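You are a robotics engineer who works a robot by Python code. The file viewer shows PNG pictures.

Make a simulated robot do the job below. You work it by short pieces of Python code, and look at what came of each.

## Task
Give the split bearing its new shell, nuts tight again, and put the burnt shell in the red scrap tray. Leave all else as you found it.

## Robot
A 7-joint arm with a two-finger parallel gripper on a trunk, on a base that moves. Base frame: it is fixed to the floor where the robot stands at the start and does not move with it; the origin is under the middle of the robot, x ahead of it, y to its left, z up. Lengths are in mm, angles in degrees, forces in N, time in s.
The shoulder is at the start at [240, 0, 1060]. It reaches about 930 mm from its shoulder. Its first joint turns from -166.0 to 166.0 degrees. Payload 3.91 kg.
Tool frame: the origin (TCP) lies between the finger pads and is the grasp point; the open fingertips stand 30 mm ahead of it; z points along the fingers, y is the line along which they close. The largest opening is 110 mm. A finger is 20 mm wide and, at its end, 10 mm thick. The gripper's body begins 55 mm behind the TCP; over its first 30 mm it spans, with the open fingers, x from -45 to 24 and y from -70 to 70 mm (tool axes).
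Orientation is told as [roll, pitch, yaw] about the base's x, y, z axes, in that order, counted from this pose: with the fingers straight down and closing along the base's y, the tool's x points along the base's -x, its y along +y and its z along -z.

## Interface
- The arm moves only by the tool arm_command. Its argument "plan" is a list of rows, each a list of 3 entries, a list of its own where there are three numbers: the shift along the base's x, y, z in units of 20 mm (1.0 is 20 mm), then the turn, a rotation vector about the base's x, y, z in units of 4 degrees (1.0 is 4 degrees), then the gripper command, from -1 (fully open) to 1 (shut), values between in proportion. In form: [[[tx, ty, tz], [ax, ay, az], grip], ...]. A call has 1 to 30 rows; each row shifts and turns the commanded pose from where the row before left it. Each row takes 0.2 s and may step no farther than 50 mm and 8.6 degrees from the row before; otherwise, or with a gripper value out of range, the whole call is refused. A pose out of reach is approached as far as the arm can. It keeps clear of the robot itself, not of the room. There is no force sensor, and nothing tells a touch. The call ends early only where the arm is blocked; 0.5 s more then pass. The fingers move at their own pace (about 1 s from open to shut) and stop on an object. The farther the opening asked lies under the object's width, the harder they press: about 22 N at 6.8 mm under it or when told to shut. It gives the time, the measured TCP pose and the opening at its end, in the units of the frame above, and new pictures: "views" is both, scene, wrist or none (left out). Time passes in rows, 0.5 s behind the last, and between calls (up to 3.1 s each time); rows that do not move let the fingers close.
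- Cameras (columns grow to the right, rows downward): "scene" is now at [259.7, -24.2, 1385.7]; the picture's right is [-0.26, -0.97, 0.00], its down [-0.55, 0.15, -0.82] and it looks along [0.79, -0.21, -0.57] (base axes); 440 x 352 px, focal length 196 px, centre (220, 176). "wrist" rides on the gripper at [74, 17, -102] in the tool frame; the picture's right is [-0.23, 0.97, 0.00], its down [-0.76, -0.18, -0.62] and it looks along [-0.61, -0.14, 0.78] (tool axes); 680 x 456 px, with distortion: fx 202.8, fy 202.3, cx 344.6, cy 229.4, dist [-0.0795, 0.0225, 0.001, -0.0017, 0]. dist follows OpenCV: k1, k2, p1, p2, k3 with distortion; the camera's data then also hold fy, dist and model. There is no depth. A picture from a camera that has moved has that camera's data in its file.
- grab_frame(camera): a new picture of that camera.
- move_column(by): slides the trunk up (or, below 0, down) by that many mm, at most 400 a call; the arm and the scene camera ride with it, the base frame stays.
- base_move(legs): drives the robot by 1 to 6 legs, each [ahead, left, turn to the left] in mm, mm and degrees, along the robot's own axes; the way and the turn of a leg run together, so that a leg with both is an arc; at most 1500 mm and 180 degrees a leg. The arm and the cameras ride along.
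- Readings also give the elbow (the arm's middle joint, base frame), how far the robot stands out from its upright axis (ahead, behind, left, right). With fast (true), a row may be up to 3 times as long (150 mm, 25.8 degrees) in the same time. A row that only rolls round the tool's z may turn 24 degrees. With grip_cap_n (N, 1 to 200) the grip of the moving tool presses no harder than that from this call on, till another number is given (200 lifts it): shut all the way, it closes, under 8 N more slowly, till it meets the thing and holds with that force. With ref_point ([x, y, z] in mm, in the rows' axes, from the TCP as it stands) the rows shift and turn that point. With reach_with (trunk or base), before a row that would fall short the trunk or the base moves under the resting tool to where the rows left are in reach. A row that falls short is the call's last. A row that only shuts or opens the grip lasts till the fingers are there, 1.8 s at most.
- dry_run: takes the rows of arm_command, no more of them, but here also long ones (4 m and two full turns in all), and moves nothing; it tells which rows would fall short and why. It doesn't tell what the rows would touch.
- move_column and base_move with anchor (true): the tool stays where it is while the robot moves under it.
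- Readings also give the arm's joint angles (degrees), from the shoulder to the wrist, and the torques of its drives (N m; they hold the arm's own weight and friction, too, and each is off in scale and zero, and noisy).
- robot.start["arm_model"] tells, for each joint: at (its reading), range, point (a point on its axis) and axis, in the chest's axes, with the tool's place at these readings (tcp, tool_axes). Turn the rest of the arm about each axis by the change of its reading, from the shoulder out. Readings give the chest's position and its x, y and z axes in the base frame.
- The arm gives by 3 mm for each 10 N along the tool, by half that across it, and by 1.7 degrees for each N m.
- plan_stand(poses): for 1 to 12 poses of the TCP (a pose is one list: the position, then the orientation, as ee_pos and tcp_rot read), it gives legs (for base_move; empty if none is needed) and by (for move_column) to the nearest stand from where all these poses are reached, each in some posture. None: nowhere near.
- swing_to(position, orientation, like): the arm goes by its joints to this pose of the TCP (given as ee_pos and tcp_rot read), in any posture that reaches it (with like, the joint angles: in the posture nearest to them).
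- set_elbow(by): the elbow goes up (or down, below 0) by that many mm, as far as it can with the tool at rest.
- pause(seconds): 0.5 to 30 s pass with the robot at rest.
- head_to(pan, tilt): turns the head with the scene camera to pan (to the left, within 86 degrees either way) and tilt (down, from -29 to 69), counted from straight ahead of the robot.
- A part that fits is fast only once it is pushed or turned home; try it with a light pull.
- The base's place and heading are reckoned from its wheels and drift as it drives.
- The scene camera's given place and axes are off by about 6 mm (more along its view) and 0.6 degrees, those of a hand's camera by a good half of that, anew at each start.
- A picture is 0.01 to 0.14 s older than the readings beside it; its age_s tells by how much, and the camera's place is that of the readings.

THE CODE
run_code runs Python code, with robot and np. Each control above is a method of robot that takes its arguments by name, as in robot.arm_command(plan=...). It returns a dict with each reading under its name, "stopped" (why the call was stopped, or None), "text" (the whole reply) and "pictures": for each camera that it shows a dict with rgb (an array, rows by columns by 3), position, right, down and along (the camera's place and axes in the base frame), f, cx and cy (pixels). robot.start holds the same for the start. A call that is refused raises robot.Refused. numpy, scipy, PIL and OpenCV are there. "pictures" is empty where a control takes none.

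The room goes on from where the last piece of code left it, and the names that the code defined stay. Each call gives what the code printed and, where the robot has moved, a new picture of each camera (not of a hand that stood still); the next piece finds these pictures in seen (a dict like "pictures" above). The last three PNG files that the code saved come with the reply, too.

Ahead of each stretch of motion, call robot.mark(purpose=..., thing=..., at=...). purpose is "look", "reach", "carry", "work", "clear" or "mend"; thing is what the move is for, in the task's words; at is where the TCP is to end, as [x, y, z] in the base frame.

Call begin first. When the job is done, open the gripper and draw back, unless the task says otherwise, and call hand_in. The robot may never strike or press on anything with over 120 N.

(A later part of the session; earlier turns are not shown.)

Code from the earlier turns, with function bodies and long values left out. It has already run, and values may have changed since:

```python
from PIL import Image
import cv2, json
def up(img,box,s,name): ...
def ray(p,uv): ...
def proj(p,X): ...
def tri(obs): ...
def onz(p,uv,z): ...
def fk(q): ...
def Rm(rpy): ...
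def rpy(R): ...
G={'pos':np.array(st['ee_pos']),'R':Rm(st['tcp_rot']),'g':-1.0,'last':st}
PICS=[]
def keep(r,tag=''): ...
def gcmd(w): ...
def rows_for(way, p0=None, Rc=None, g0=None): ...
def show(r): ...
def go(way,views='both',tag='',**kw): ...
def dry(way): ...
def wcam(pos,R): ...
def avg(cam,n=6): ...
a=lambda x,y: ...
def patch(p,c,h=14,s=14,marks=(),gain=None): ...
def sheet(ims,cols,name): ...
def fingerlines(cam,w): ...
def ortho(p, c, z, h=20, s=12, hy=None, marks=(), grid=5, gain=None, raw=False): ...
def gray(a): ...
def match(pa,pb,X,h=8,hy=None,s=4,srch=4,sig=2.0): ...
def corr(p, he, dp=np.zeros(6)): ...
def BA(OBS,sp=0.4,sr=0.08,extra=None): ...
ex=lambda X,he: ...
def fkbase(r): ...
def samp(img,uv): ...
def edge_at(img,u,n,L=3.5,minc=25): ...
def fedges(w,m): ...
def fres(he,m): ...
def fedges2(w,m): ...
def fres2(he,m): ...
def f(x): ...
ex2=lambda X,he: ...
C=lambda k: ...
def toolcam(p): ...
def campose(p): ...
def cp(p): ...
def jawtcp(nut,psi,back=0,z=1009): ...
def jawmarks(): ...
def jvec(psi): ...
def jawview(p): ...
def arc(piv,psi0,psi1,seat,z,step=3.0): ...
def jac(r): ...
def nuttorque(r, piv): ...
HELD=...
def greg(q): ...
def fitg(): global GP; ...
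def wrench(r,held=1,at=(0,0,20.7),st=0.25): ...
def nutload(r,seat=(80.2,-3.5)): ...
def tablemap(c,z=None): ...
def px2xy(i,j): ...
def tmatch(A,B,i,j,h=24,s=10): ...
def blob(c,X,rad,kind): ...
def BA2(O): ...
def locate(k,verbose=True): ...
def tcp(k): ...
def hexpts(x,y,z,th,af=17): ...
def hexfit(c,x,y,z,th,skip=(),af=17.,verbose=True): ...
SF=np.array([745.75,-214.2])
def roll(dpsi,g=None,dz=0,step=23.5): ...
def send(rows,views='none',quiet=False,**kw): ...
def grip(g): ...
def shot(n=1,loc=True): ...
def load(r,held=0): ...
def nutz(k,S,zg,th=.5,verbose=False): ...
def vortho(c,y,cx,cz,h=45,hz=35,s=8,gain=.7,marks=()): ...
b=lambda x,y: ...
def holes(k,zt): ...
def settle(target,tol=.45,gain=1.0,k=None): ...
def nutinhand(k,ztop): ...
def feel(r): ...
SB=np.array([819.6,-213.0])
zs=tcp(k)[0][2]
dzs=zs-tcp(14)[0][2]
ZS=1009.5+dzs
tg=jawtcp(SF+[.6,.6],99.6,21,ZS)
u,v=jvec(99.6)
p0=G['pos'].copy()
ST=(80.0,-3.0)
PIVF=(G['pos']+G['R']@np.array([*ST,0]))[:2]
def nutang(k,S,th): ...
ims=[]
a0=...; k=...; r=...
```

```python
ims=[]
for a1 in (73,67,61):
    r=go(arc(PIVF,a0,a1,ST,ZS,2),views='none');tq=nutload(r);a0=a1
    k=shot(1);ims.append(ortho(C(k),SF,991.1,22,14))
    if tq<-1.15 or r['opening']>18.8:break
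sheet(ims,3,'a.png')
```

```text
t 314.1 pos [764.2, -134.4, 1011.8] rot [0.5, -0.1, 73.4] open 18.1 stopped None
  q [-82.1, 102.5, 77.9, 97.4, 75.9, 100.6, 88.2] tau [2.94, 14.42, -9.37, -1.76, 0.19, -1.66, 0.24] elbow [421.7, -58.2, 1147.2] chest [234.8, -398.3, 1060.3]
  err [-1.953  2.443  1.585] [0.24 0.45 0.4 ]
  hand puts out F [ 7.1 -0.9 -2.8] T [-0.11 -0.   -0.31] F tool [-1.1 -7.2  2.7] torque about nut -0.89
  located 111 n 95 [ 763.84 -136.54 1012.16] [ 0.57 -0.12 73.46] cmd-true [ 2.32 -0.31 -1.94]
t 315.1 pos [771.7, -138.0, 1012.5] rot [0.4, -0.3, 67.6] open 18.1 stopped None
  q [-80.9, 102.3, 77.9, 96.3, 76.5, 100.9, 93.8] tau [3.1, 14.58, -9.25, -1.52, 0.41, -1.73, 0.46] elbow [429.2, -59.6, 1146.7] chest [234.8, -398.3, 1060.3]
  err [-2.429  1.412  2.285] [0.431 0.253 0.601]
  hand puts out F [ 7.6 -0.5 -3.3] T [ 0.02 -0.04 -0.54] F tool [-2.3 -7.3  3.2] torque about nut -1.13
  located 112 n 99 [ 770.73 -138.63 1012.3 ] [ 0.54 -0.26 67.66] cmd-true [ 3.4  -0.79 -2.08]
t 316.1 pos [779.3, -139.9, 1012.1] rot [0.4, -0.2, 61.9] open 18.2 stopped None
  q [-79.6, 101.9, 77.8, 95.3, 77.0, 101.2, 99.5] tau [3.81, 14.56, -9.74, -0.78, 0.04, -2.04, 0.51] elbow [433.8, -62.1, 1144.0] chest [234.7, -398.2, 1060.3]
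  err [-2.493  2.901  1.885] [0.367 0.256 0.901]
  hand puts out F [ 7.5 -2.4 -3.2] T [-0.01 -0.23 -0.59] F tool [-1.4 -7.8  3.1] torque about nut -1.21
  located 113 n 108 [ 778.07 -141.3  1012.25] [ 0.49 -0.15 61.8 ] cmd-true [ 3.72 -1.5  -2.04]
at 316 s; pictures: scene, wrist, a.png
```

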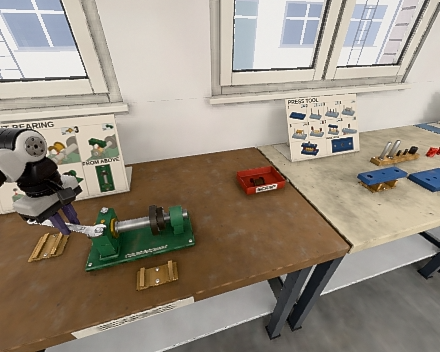

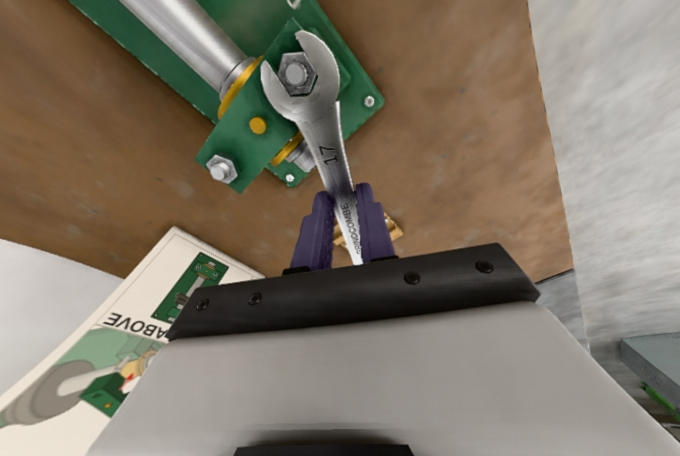

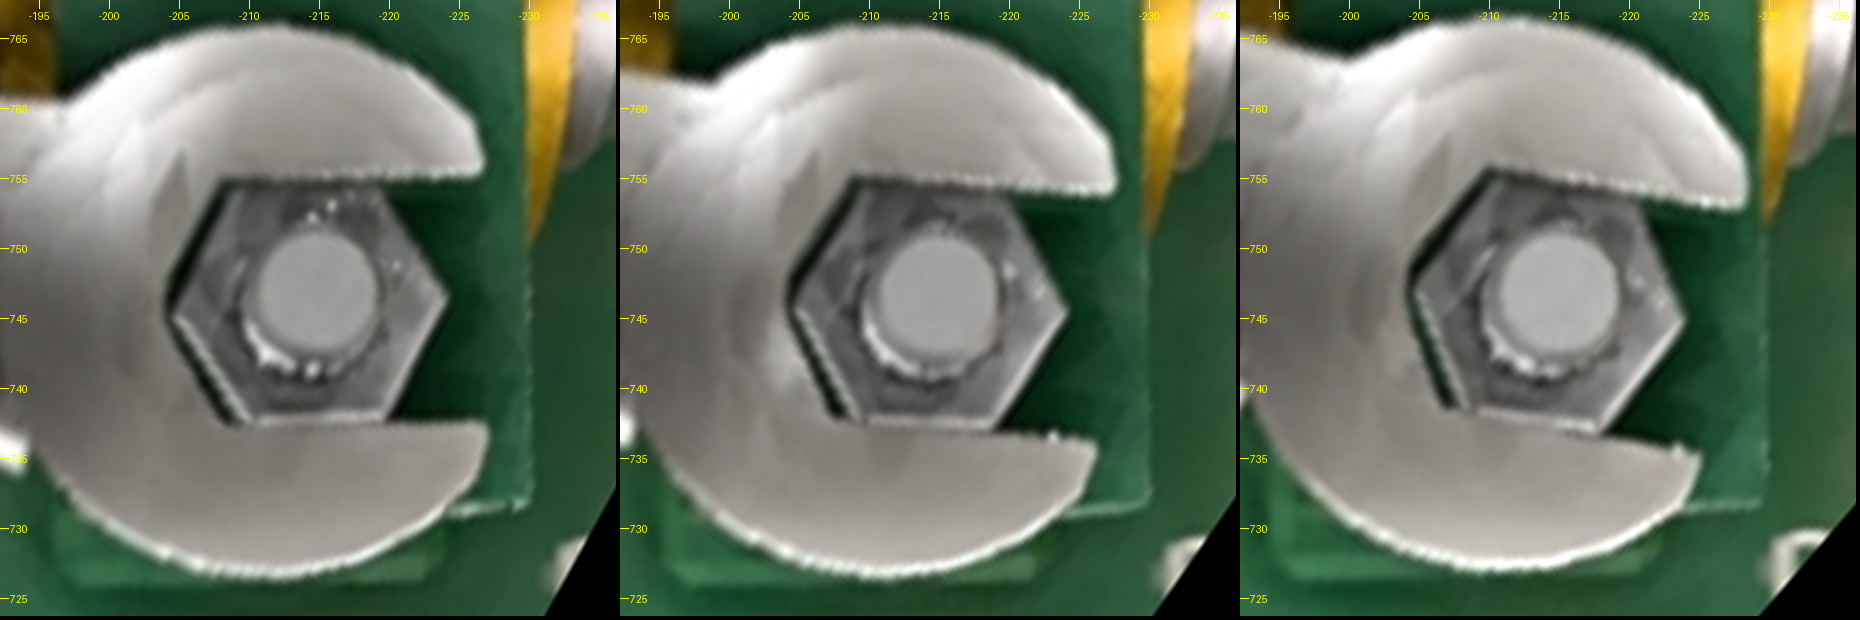

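```python
r=go(arc(PIVF,61,67.5,ST,ZS,2.2),views='none');tq=nutload(r);a0=67.5
k=shot(1);sheet([ortho(C(k),SF,991.1,22,14),jawview(PICS[k])],3,'a.png')
```

```text
t 317.2 pos [775.1, -139.4, 1011.3] rot [0.1, -0.3, 67.6] open 17.7 stopped None
  q [-80.8, 102.1, 77.9, 96.3, 76.7, 100.5, 93.9] tau [1.24, 15.57, -9.89, -0.87, -0.72, -0.11, -0.1] elbow [428.2, -60.0, 1145.3] chest [235.9, -398.6, 1060.8]
  err [ 1.624 -0.234  1.085] [ 0.315 -0.022  0.1  ]
  hand puts out F [-0.9 -2.9  0.8] T [-0.13 -0.07  0.03] F tool [ 3.  -0.2 -0.8] torque about nut 0.02
  located 114 n 101 [ 774.01 -139.51 1010.8 ] [ 0.16 -0.39 67.43] cmd-true [-0.53  0.34 -0.59]
at 317 s; pictures: scene, wrist, a.png
```

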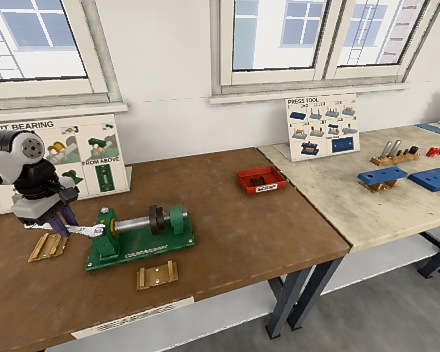

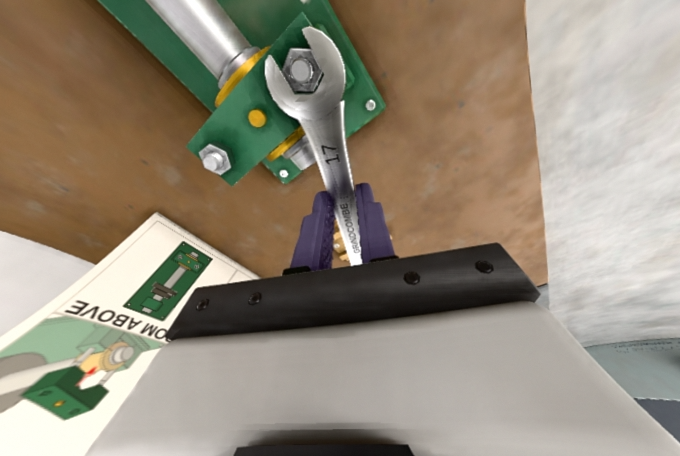

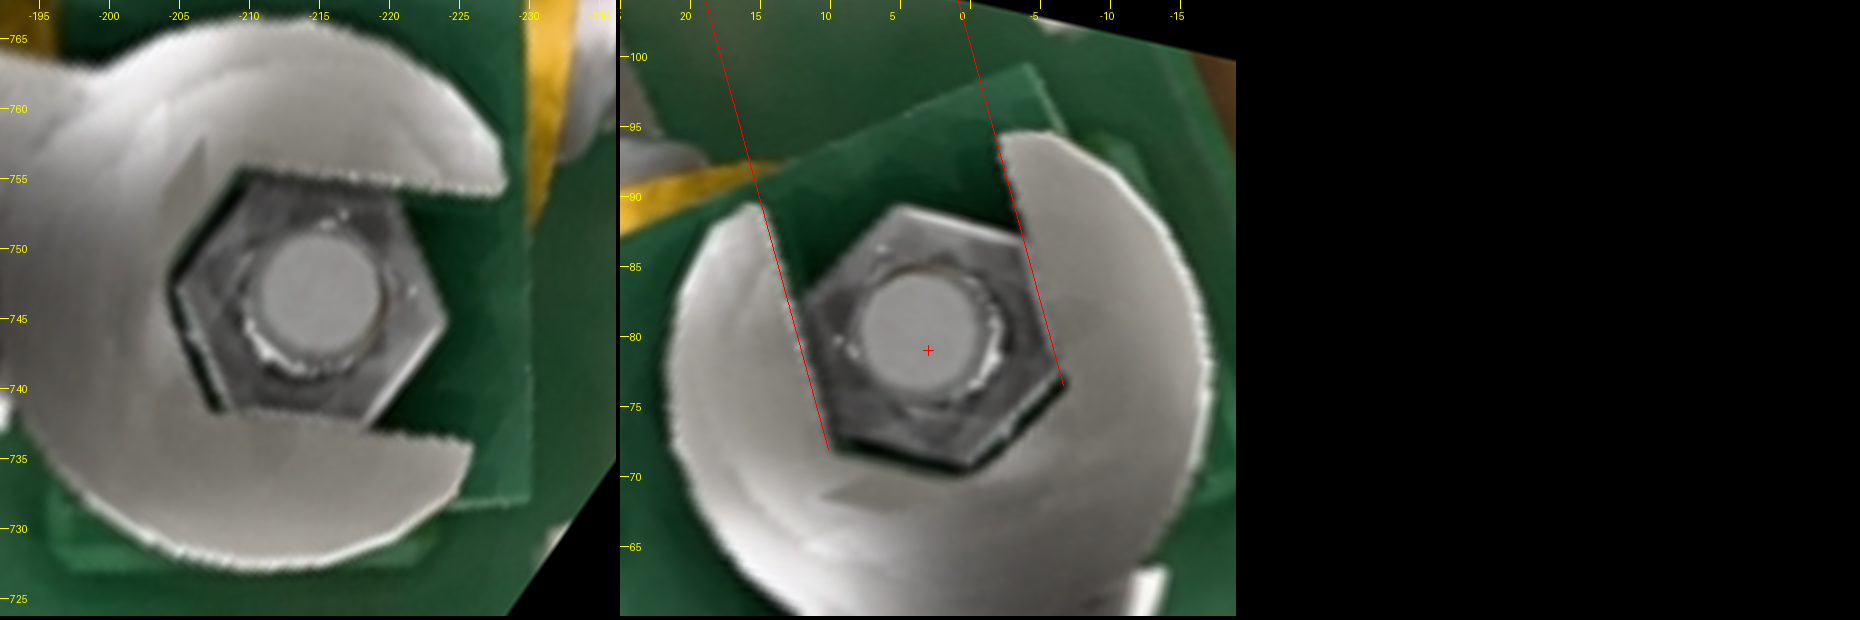

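```python
u,v=jvec(67.5);p0=G['pos'].copy()
SEAT=np.array([80.0,-3.0,20.7])
tg=jawtcp(SB+[.1,.2],98.4,19.5,ZS)
robot.mark(purpose='carry',thing='spanner, to the far nut',at=list(map(float,tg)))
r=go([(p0-8*u,None,None,4),(p0-21*u,None,None,8),(p0-25*u+[0,0,20],None,None,15),(tg+[0,2,20],[0,0,98.4],None,30,8),(tg,None,None,8)],views='none');nutload(r)
k=shot(2)
sheet([ortho(toolcam(PICS[k]),(86,3),-17.2-dzs,22,16,marks=jawmarks())],1,'a.png')
```

```text
t 320.1 pos [798.1, -115.6, 1011.7] rot [0.2, -0.1, 98.3] open 17.7 stopped None
  q [-77.9, 104.0, 81.3, 88.6, 76.1, 99.0, 68.3] tau [0.02, 16.58, -9.17, -1.64, 0.08, -0.03, -0.08] elbow [445.2, -64.5, 1152.8] chest [235.8, -398.9, 1060.8]
  err [0.892 0.641 1.485] [ 0.07   0.212 -0.1  ]
  hand puts out F [-0.6 -0.  -0.5] T [ 0.02 -0.16  0.  ] F tool [-0.1  0.6  0.5] torque about nut 0.05
  located 115 n 99 [ 797.18 -116.17 1010.5 ] [ 0.28 -0.12 98.31] cmd-true [ 0.02 -0.07 -0.29]
at 320 s; pictures: scene, wrist, a.png
```

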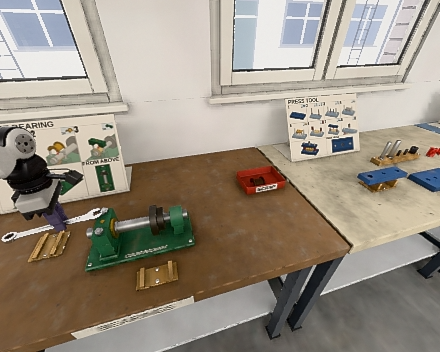

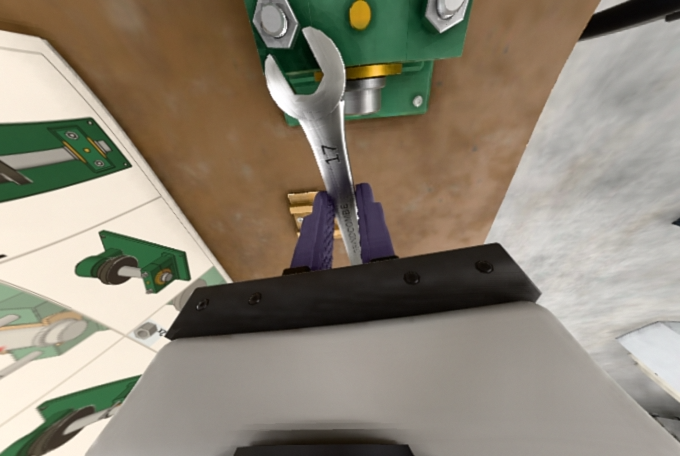

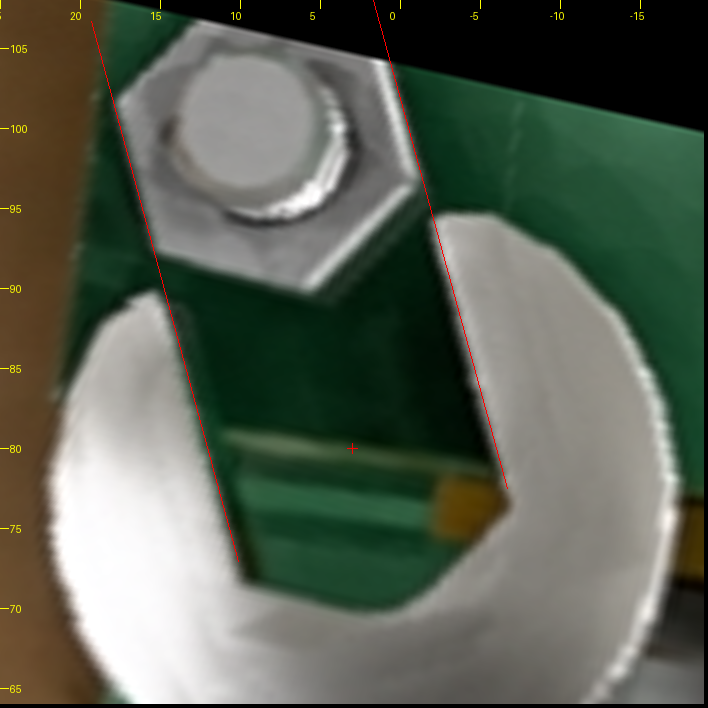

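```python
u,v=jvec(98.4);p0=G['pos'].copy()
robot.mark(purpose='work',thing='far nut, tighten with the spanner',at=[853,-141,1010])
r=go([(p0+3*u,None,None,3),(p0+19.7*u,None,None,4.5)],views='none');nutload(r)
k=shot(1);ims=[jawview(PICS[k])]
PIVB=(G['pos']+G['R']@np.array([*ST,0]))[:2];print(PIVB)
a0=98.4
for a1 in (72,62):
    r=go(arc(PIVB,a0,a1,ST,ZS,2.5),views='none');tq=nutload(r);a0=a1
    k=shot(1);ims.append(ortho(C(k),SB,991.1,22,14))
    if tq<-1.15 or r['opening']>18.8:break
sheet(ims,3,'a.png')
```

```text
t 321.4 pos [805.9, -133.6, 1011.8] rot [0.0, -0.2, 98.6] open 17.7 stopped None
  q [-76.3, 104.3, 81.3, 89.4, 75.8, 98.7, 65.6] tau [0.88, 16.96, -9.06, -0.84, -0.48, 0.29, 0.14] elbow [455.6, -69.5, 1154.8] chest [235.9, -398.7, 1060.8]
  err [0.774 0.68  1.585] [0.198 0.03  0.2  ]
  hand puts out F [-1.9 -2.   0.1] T [ 0.06  0.01 -0.21] F tool [ 1.7  2.1 -0.1] torque about nut -0.03
  located 116 n 90 [ 804.54 -134.52 1010.79] [ 0.27 -0.16 98.63] cmd-true [ 0.58  0.24 -0.57]
[ 819.78  -212.983]
t 323.9 pos [838.8, -134.4, 1011.9] rot [0.3, 0.2, 72.4] open 17.8 stopped None
  q [-70.2, 103.0, 81.4, 81.5, 78.1, 100.6, 93.6] tau [3.08, 18.04, -10.34, -1.16, 0.14, -1.5, 0.23] elbow [489.9, -80.7, 1145.3] chest [235.4, -398.8, 1060.9]
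  err [-2.849  1.572  1.685] [-0.099  0.347  0.399]
  hand puts out F [ 6.5 -1.4  0.4] T [ 0.09  0.   -0.31] F tool [-0.6 -6.7 -0.5] torque about nut -0.84
  located 117 n 99 [ 838.58 -135.22 1011.47] [ 0.42  0.18 72.48] cmd-true [ 3.07 -0.75 -1.26]
t 325.0 pos [851.7, -138.1, 1012.2] rot [0.2, 0.2, 62.7] open 17.8 stopped None
  q [-67.8, 102.6, 81.5, 78.9, 78.9, 101.0, 103.6] tau [5.02, 17.81, -9.92, -0.9, -0.13, -2.11, 0.35] elbow [504.4, -91.1, 1141.6] chest [234.9, -397.3, 1060.0]
  err [-2.989  2.839  1.985] [-0.084  0.27   0.7  ]
  hand puts out F [10.4 -2.6 -1. ] T [ 0.    0.34 -0.42] F tool [ -2.4 -10.5   1. ] torque about nut -1.27
  located 118 n 96 [ 851.3  -139.34 1011.25] [ 0.43  0.32 62.79] cmd-true [ 3.39 -1.6  -1.03]
at 325 s; pictures: scene, wrist, a.png
```

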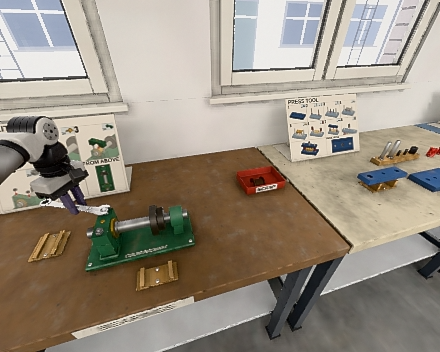

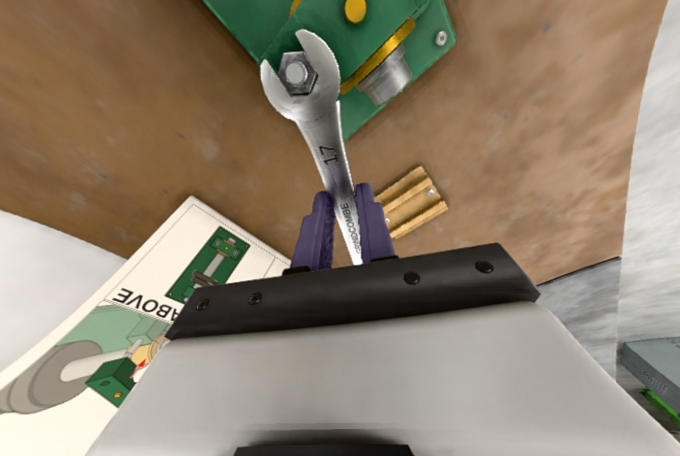

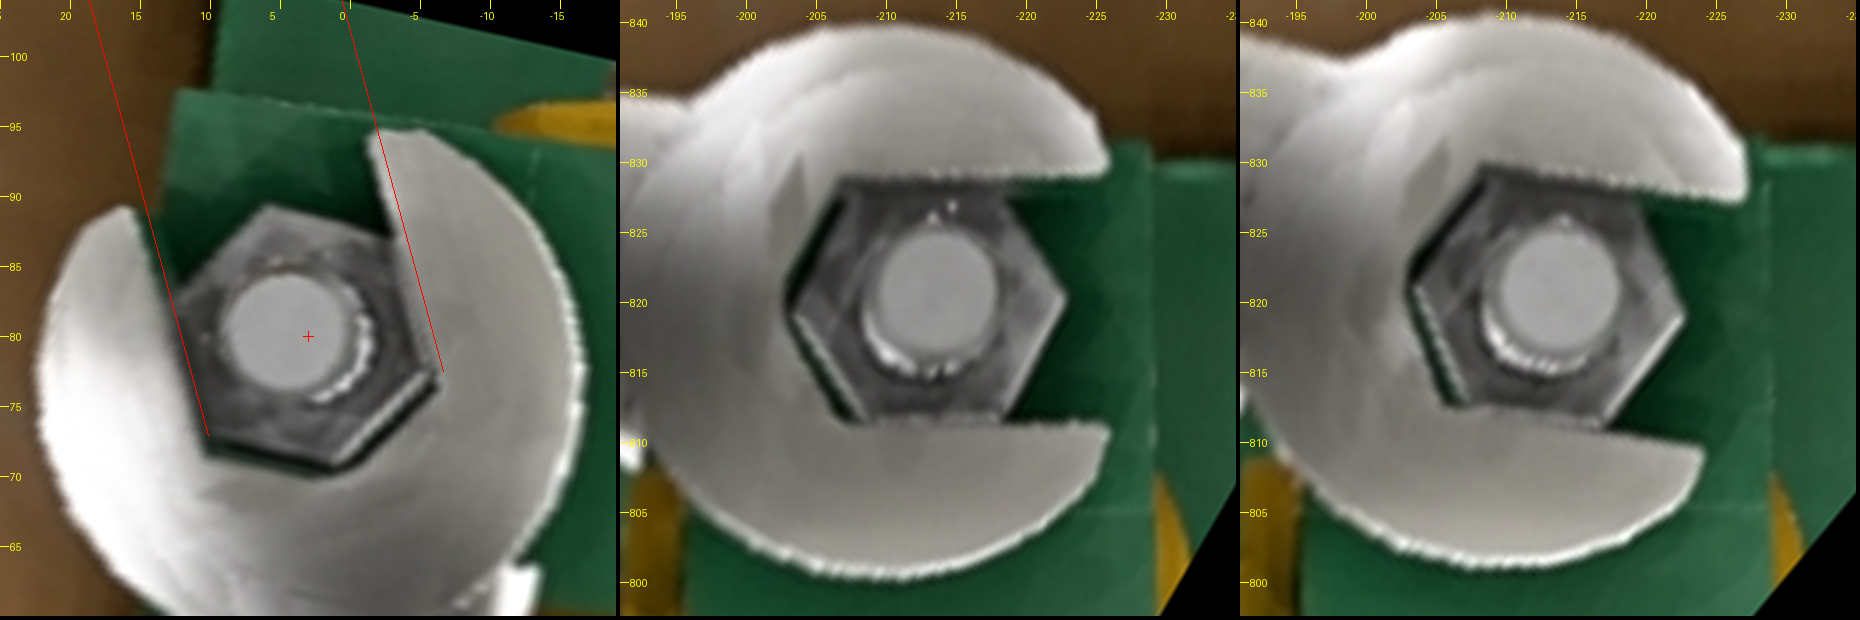

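```python
r=go(arc(PIVB,62,68.3,ST,ZS,2.2),views='none');nutload(r)
u,v=jvec(68.3);p0=G['pos'].copy()
robot.mark(purpose='carry',thing='spanner, back to its rest',at=[654.2,-347.8,921])
r=go([(p0-8*u,None,None,4),(p0-21*u,None,None,8),(p0-25*u+[0,0,26],None,None,15),([770,-135,1042],[0,0,80],None,40)],views='none')
k=shot(2);KE1=k;hexfit(C(k),*SB,991,24,af=17.3);hexfit(C(k),*SF,991,24,af=17.3)
r=go([([690,-200,1040],[0,0,88],None,45),([656,-320,1010],[0,0,90.5],None,45),([654.6,-347.6,960],None,None,35),([654.6,-347.6,930],None,None,15)],views='none');nutload(r)
k=shot(1);t,R=tcp(k)
sheet([ortho(C(KE1),(783,-214),991,55,8,30,grid=10),patch(PICS[k],(320,130),110,4)],2,'a.png')
```

```text
t 326.2 pos [846.6, -137.0, 1010.0] rot [0.3, -0.3, 68.0] open 17.6 stopped None
  q [-69.0, 102.8, 81.6, 80.5, 78.9, 100.4, 98.1] tau [0.92, 18.43, -9.01, -1.67, -0.03, 0.0, -0.1] elbow [497.1, -84.5, 1143.1] chest [235.4, -397.5, 1059.8]
  err [ 0.027  0.543 -0.215] [ 0.39   0.167 -0.299]
  hand puts out F [ 1.4 -0.2  0.7] T [-0.03  0.33  0.04] F tool [-0.3 -1.4 -0.7] torque about nut -0.08
t 328.5 pos [770.7, -136.3, 1043.8] rot [-0.1, -0.3, 79.6] open 17.6 stopped None
  q [-81.1, 105.5, 76.4, 94.4, 73.4, 101.8, 82.9] tau [0.84, 16.01, -9.2, -2.28, -0.03, 0.07, -0.05] elbow [427.9, -65.2, 1165.3] chest [235.2, -396.6, 1060.0]
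  err [ 0.7 -1.3  1.8] [ 0.278 -0.152 -0.4  ]
  located 119 n 108 [ 770.01 -137.33 1043.47] [-0.   -0.33 79.72] cmd-true [-0.01  2.33 -1.47]
  hex [ 819.88 -213.17   22.69   17.26] n 30 rms 0.38
  hex [ 745.79 -214.41   20.8    17.04] n 16 rms 0.35
t 331.0 pos [654.5, -347.7, 929.4] rot [-0.1, 0.3, 90.4] open 17.6 stopped None
  q [-80.8, 106.8, 82.5, 136.6, 72.9, 82.7, 33.2] tau [-0.02, 10.98, -7.66, -2.36, -0.07, 0.07, -0.07] elbow [430.5, -64.9, 1166.8] chest [235.5, -397.8, 1061.1]
  err [-0.1 -0.1 -0.6] [-0.299 -0.102 -0.1  ]
  hand puts out F [-1.2  0.3  1.6] T [-0.03 -0.12  0.  ] F tool [-0.3  1.2 -1.6] torque about nut 0.10
  located 120 n 5 [ 653.79 -348.15  929.5 ] [ 0.03  0.09 90.47] cmd-true [0.81 0.55 0.5 ]
at 331 s; pictures: scene, wrist, a.png
```

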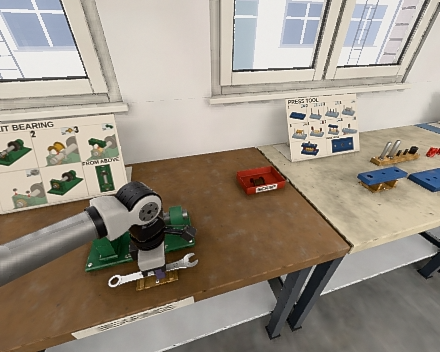

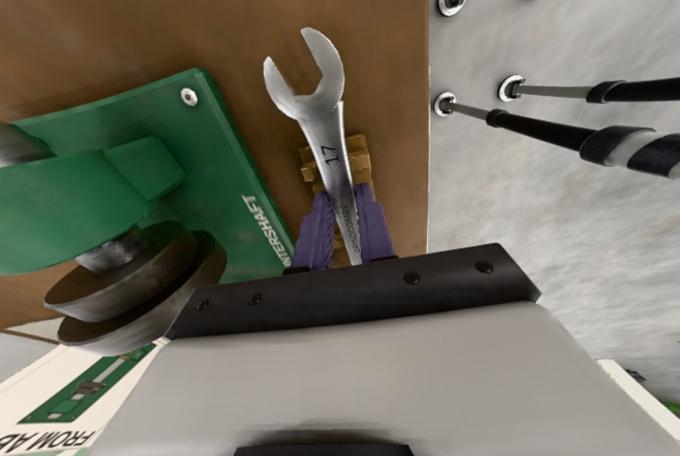

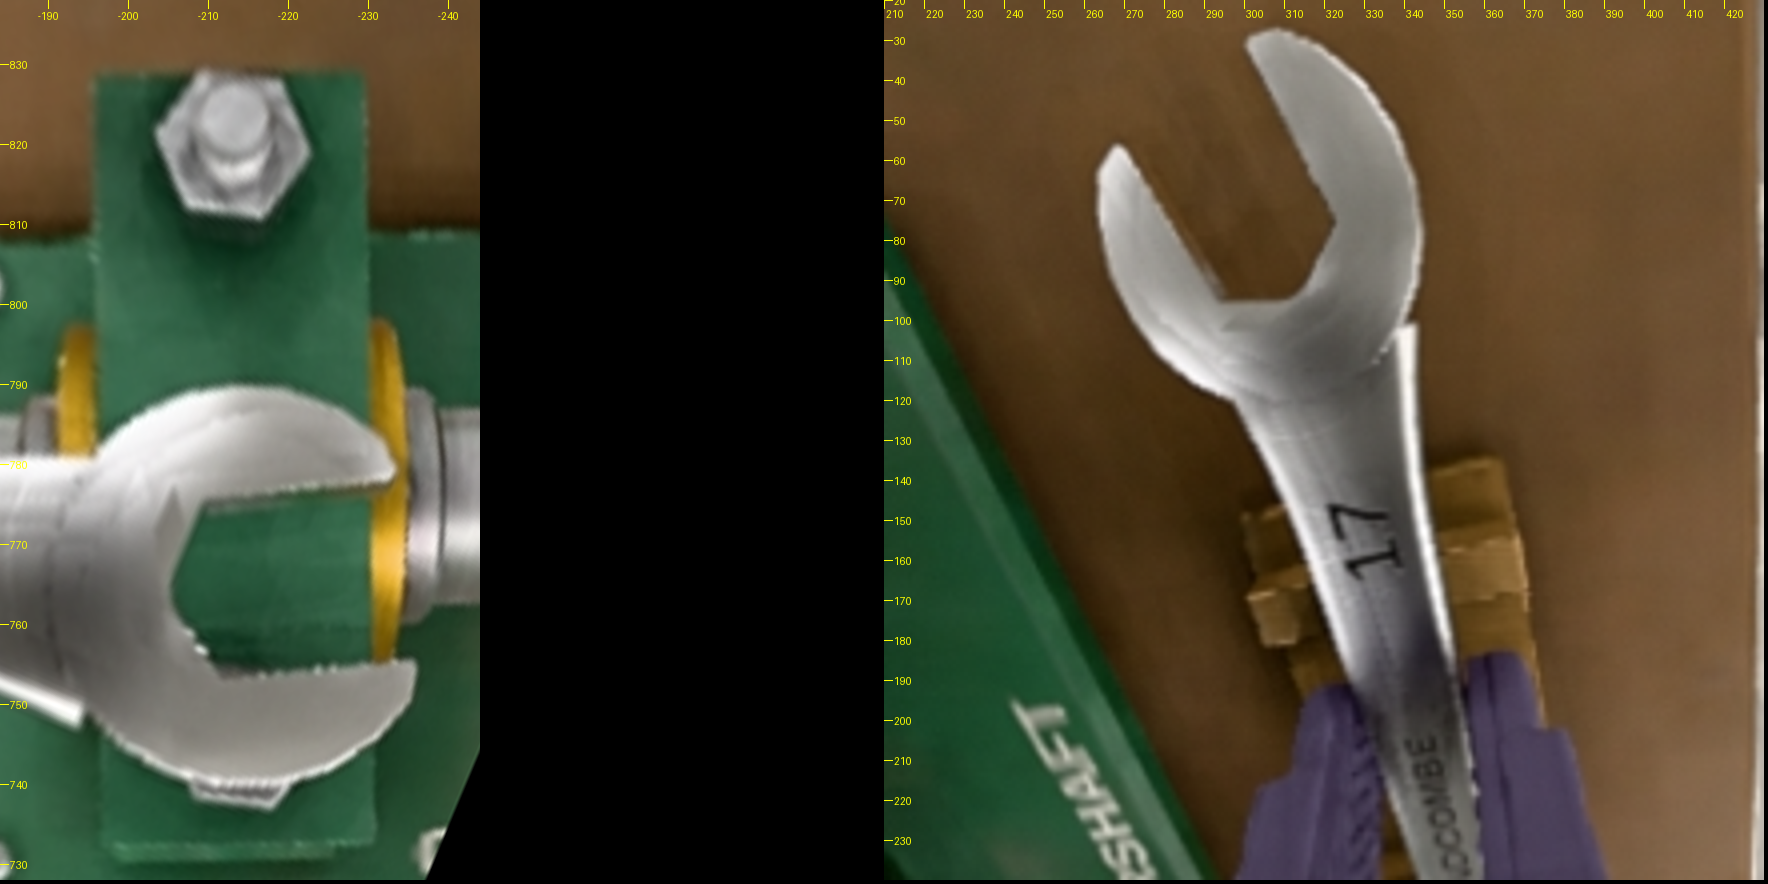

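```python
r=go([([654.7,-347.6,920.6],None,None,3.5)],views='none');nutload(r)
robot.mark(purpose='clear',thing='spanner',at=[640,-400,1120])
r=go([(None,None,gcmd(30),5),([654.7,-347.6,960],None,None,15),([648,-370,1050],None,-1.0,35),([640,-400,1120],None,None,35)],views='none')
k=shot(2);s=avg('scene',3)
up(s['rgb'],(20,150,300,300),6,'a.png')
Image.fromarray(PICS[k]['rgb']).crop((120,20,520,320)).resize((1600,1200),Image.LANCZOS).save('b.png')
```

```text
t 331.8 pos [653.5, -347.9, 921.2] rot [0.0, 0.2, 90.5] open 17.6 stopped None
  q [-80.4, 106.5, 83.8, 137.0, 74.1, 82.1, 32.7] tau [0.65, 11.14, -7.34, -2.15, 0.06, -0.05, -0.11] elbow [429.0, -65.5, 1165.4] chest [235.5, -397.8, 1061.1]
  err [-1.2 -0.3  0.6] [-0.2   -0.002 -0.   ]
  hand puts out F [-0.  -1.1  0. ] T [ 0.25 -0.04  0.04] F tool [ 1.1  0.1 -0. ] torque about nut 0.04
t 334.7 pos [638.8, -399.9, 1120.7] rot [0.0, 0.0, 90.4] open 109.5 stopped None
  q [-74.4, 115.5, 55.3, 123.6, 49.1, 100.9, 27.6] tau [0.9, 10.13, -5.91, -5.0, 0.05, -0.04, -0.1] elbow [452.1, -101.4, 1233.5] chest [235.7, -397.7, 1061.5]
  err [-1.2  0.1  0.7] [ 0.   0.  -0.1]
  located 121 n 47 [ 638.91 -399.15 1120.32] [ 0.07  0.08 90.42] cmd-true [ 1.09 -0.85 -0.32]
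noise 0.5373149216965185
pic 122 scene
at 335 s; pictures: scene, wrist, a.png, b.png
```

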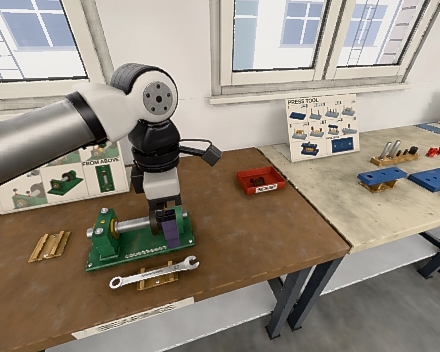

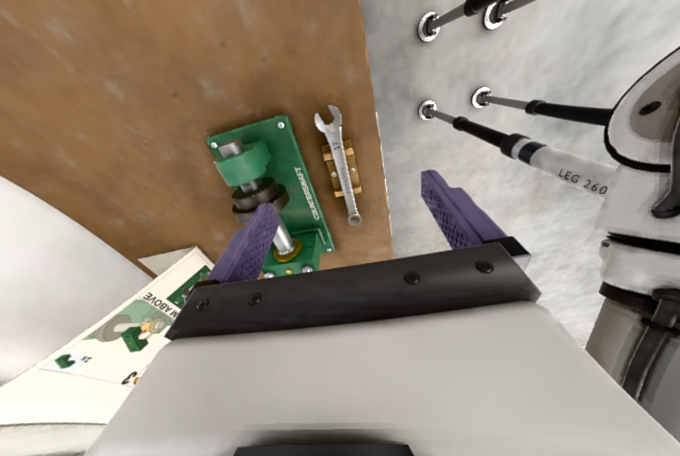

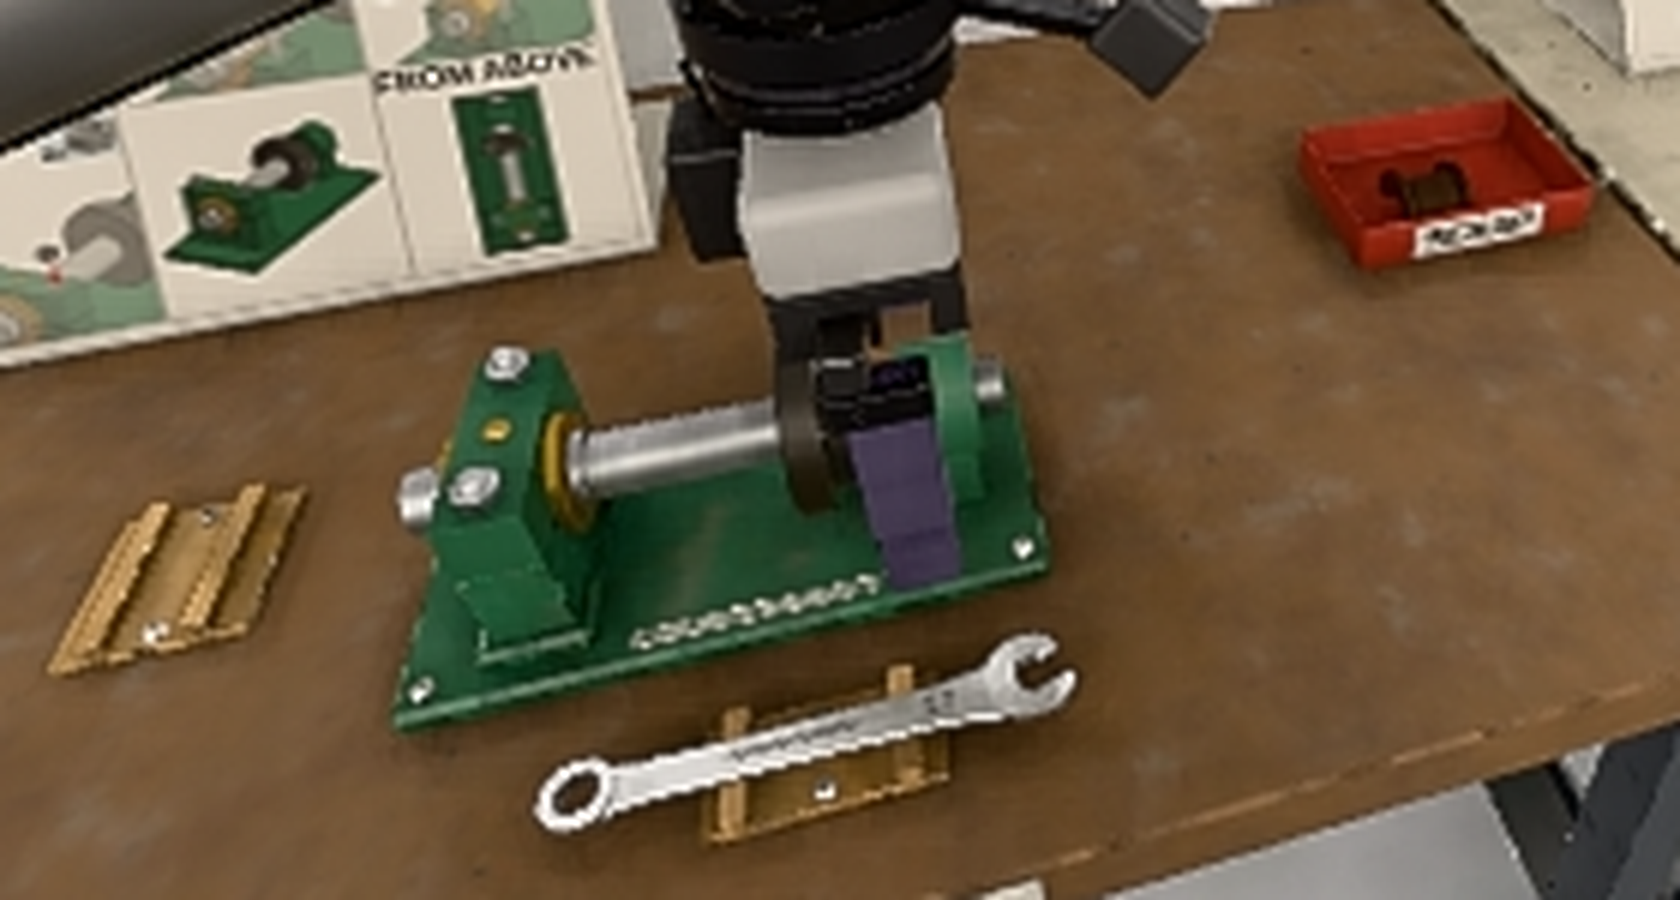

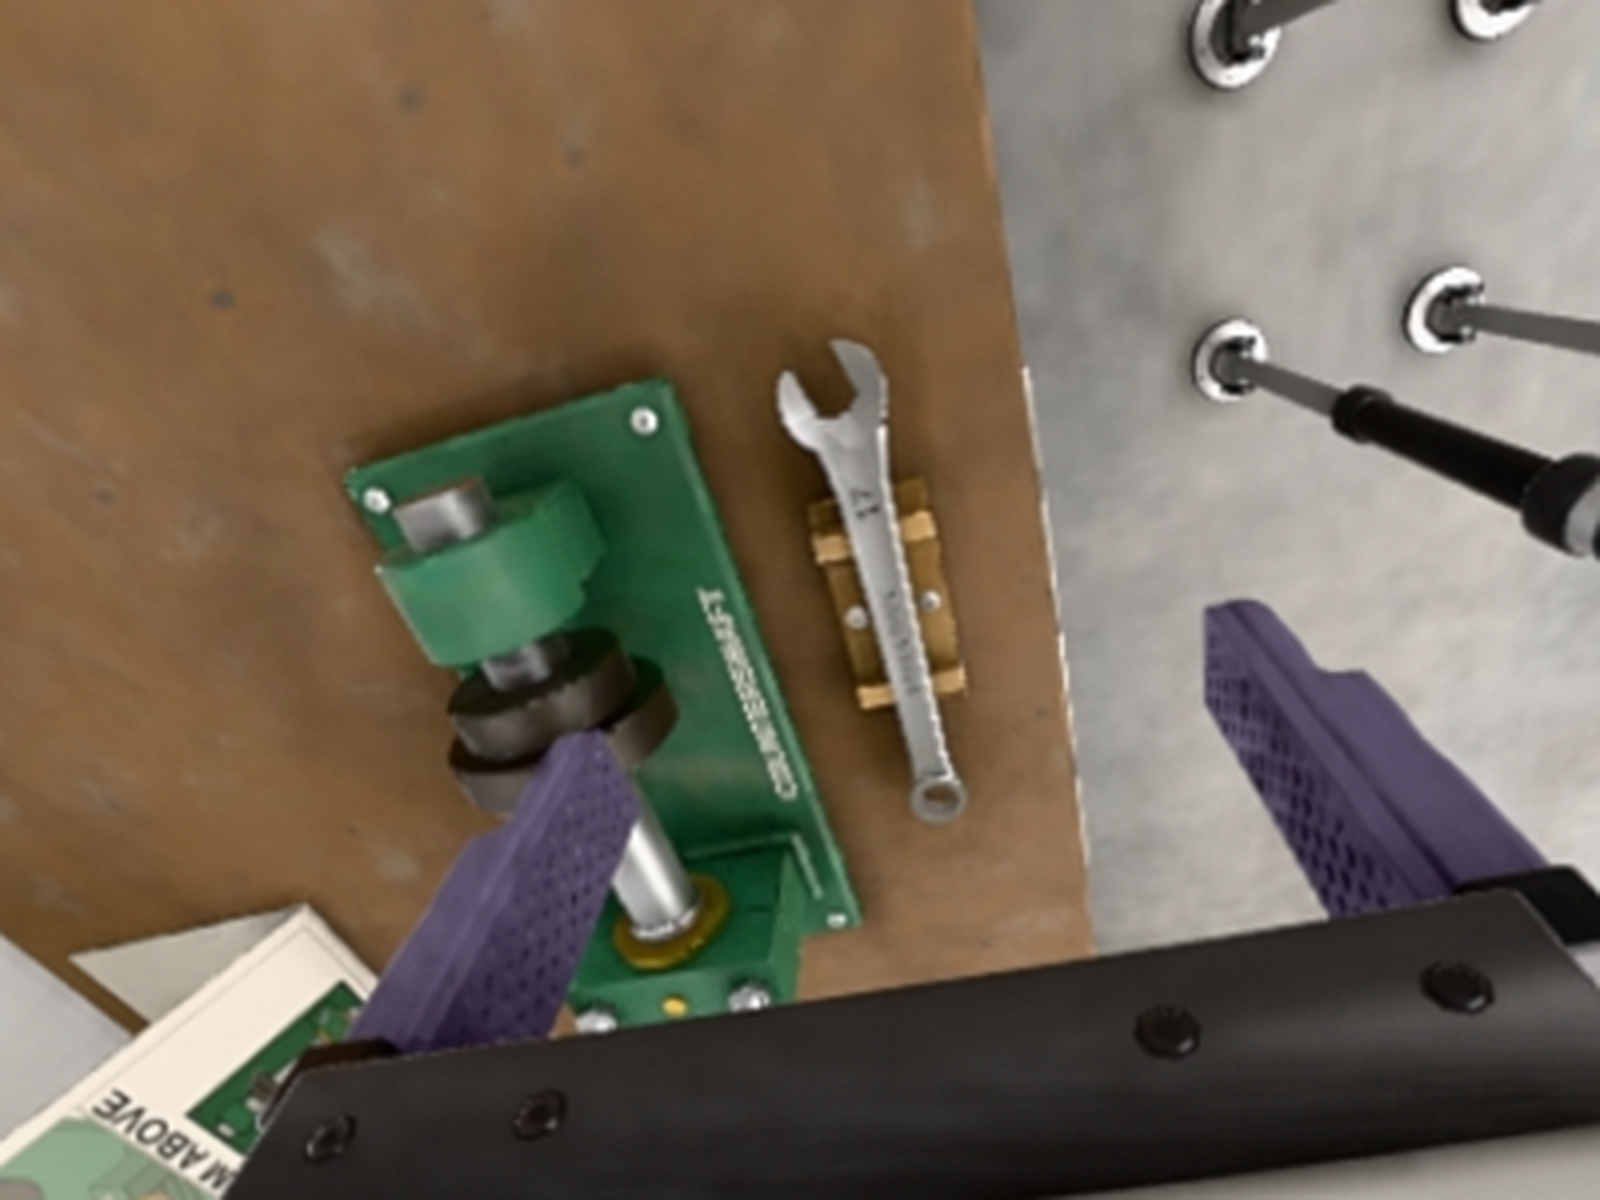

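```python
def xortho(c,x,y0,y1,z0,z1,s=5):
    ys=y0-(np.arange(int((y0-y1)*s))+.5)/s;zs=z1-(np.arange(int((z1-z0)*s))+.5)/s;Z,Y=np.meshgrid(zs,ys,indexing='ij')
    uv=proj(c,np.c_[np.full(Y.size,x),Y.ravel(),Z.ravel()])-.5
    return Image.fromarray(cv2.remap(c['rgb'],uv[:,0].reshape(Y.shape).astype(np.float32),uv[:,1].reshape(Y.shape).astype(np.float32),cv2.INTER_CUBIC))
sheet([xortho(PICS[k],585,-130,-450,830,900) for k in(5,7,122,1)],1,'a.png')
```

```text
at 335 s; pictures: a.png
```

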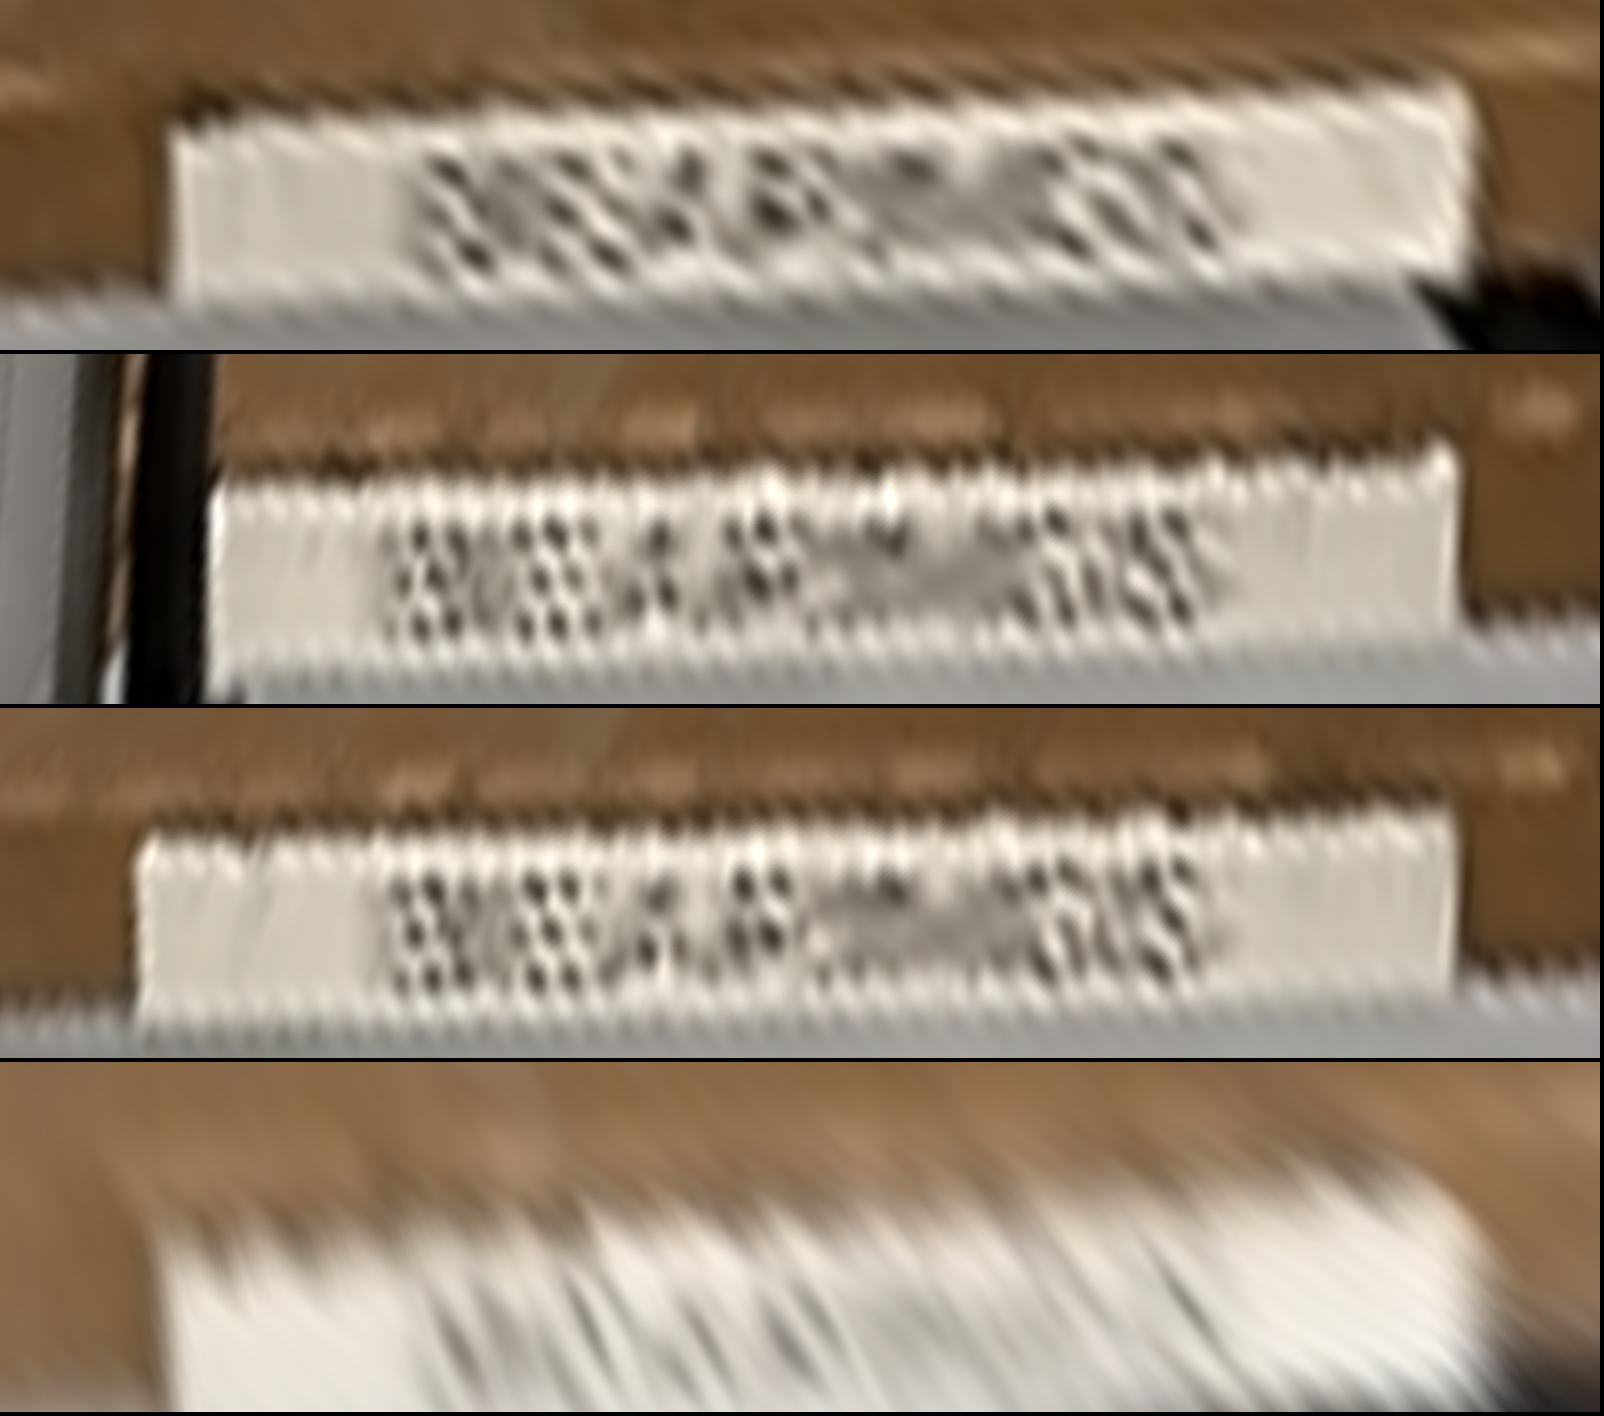

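Request:
hand_in()

```text
Handed in.
```

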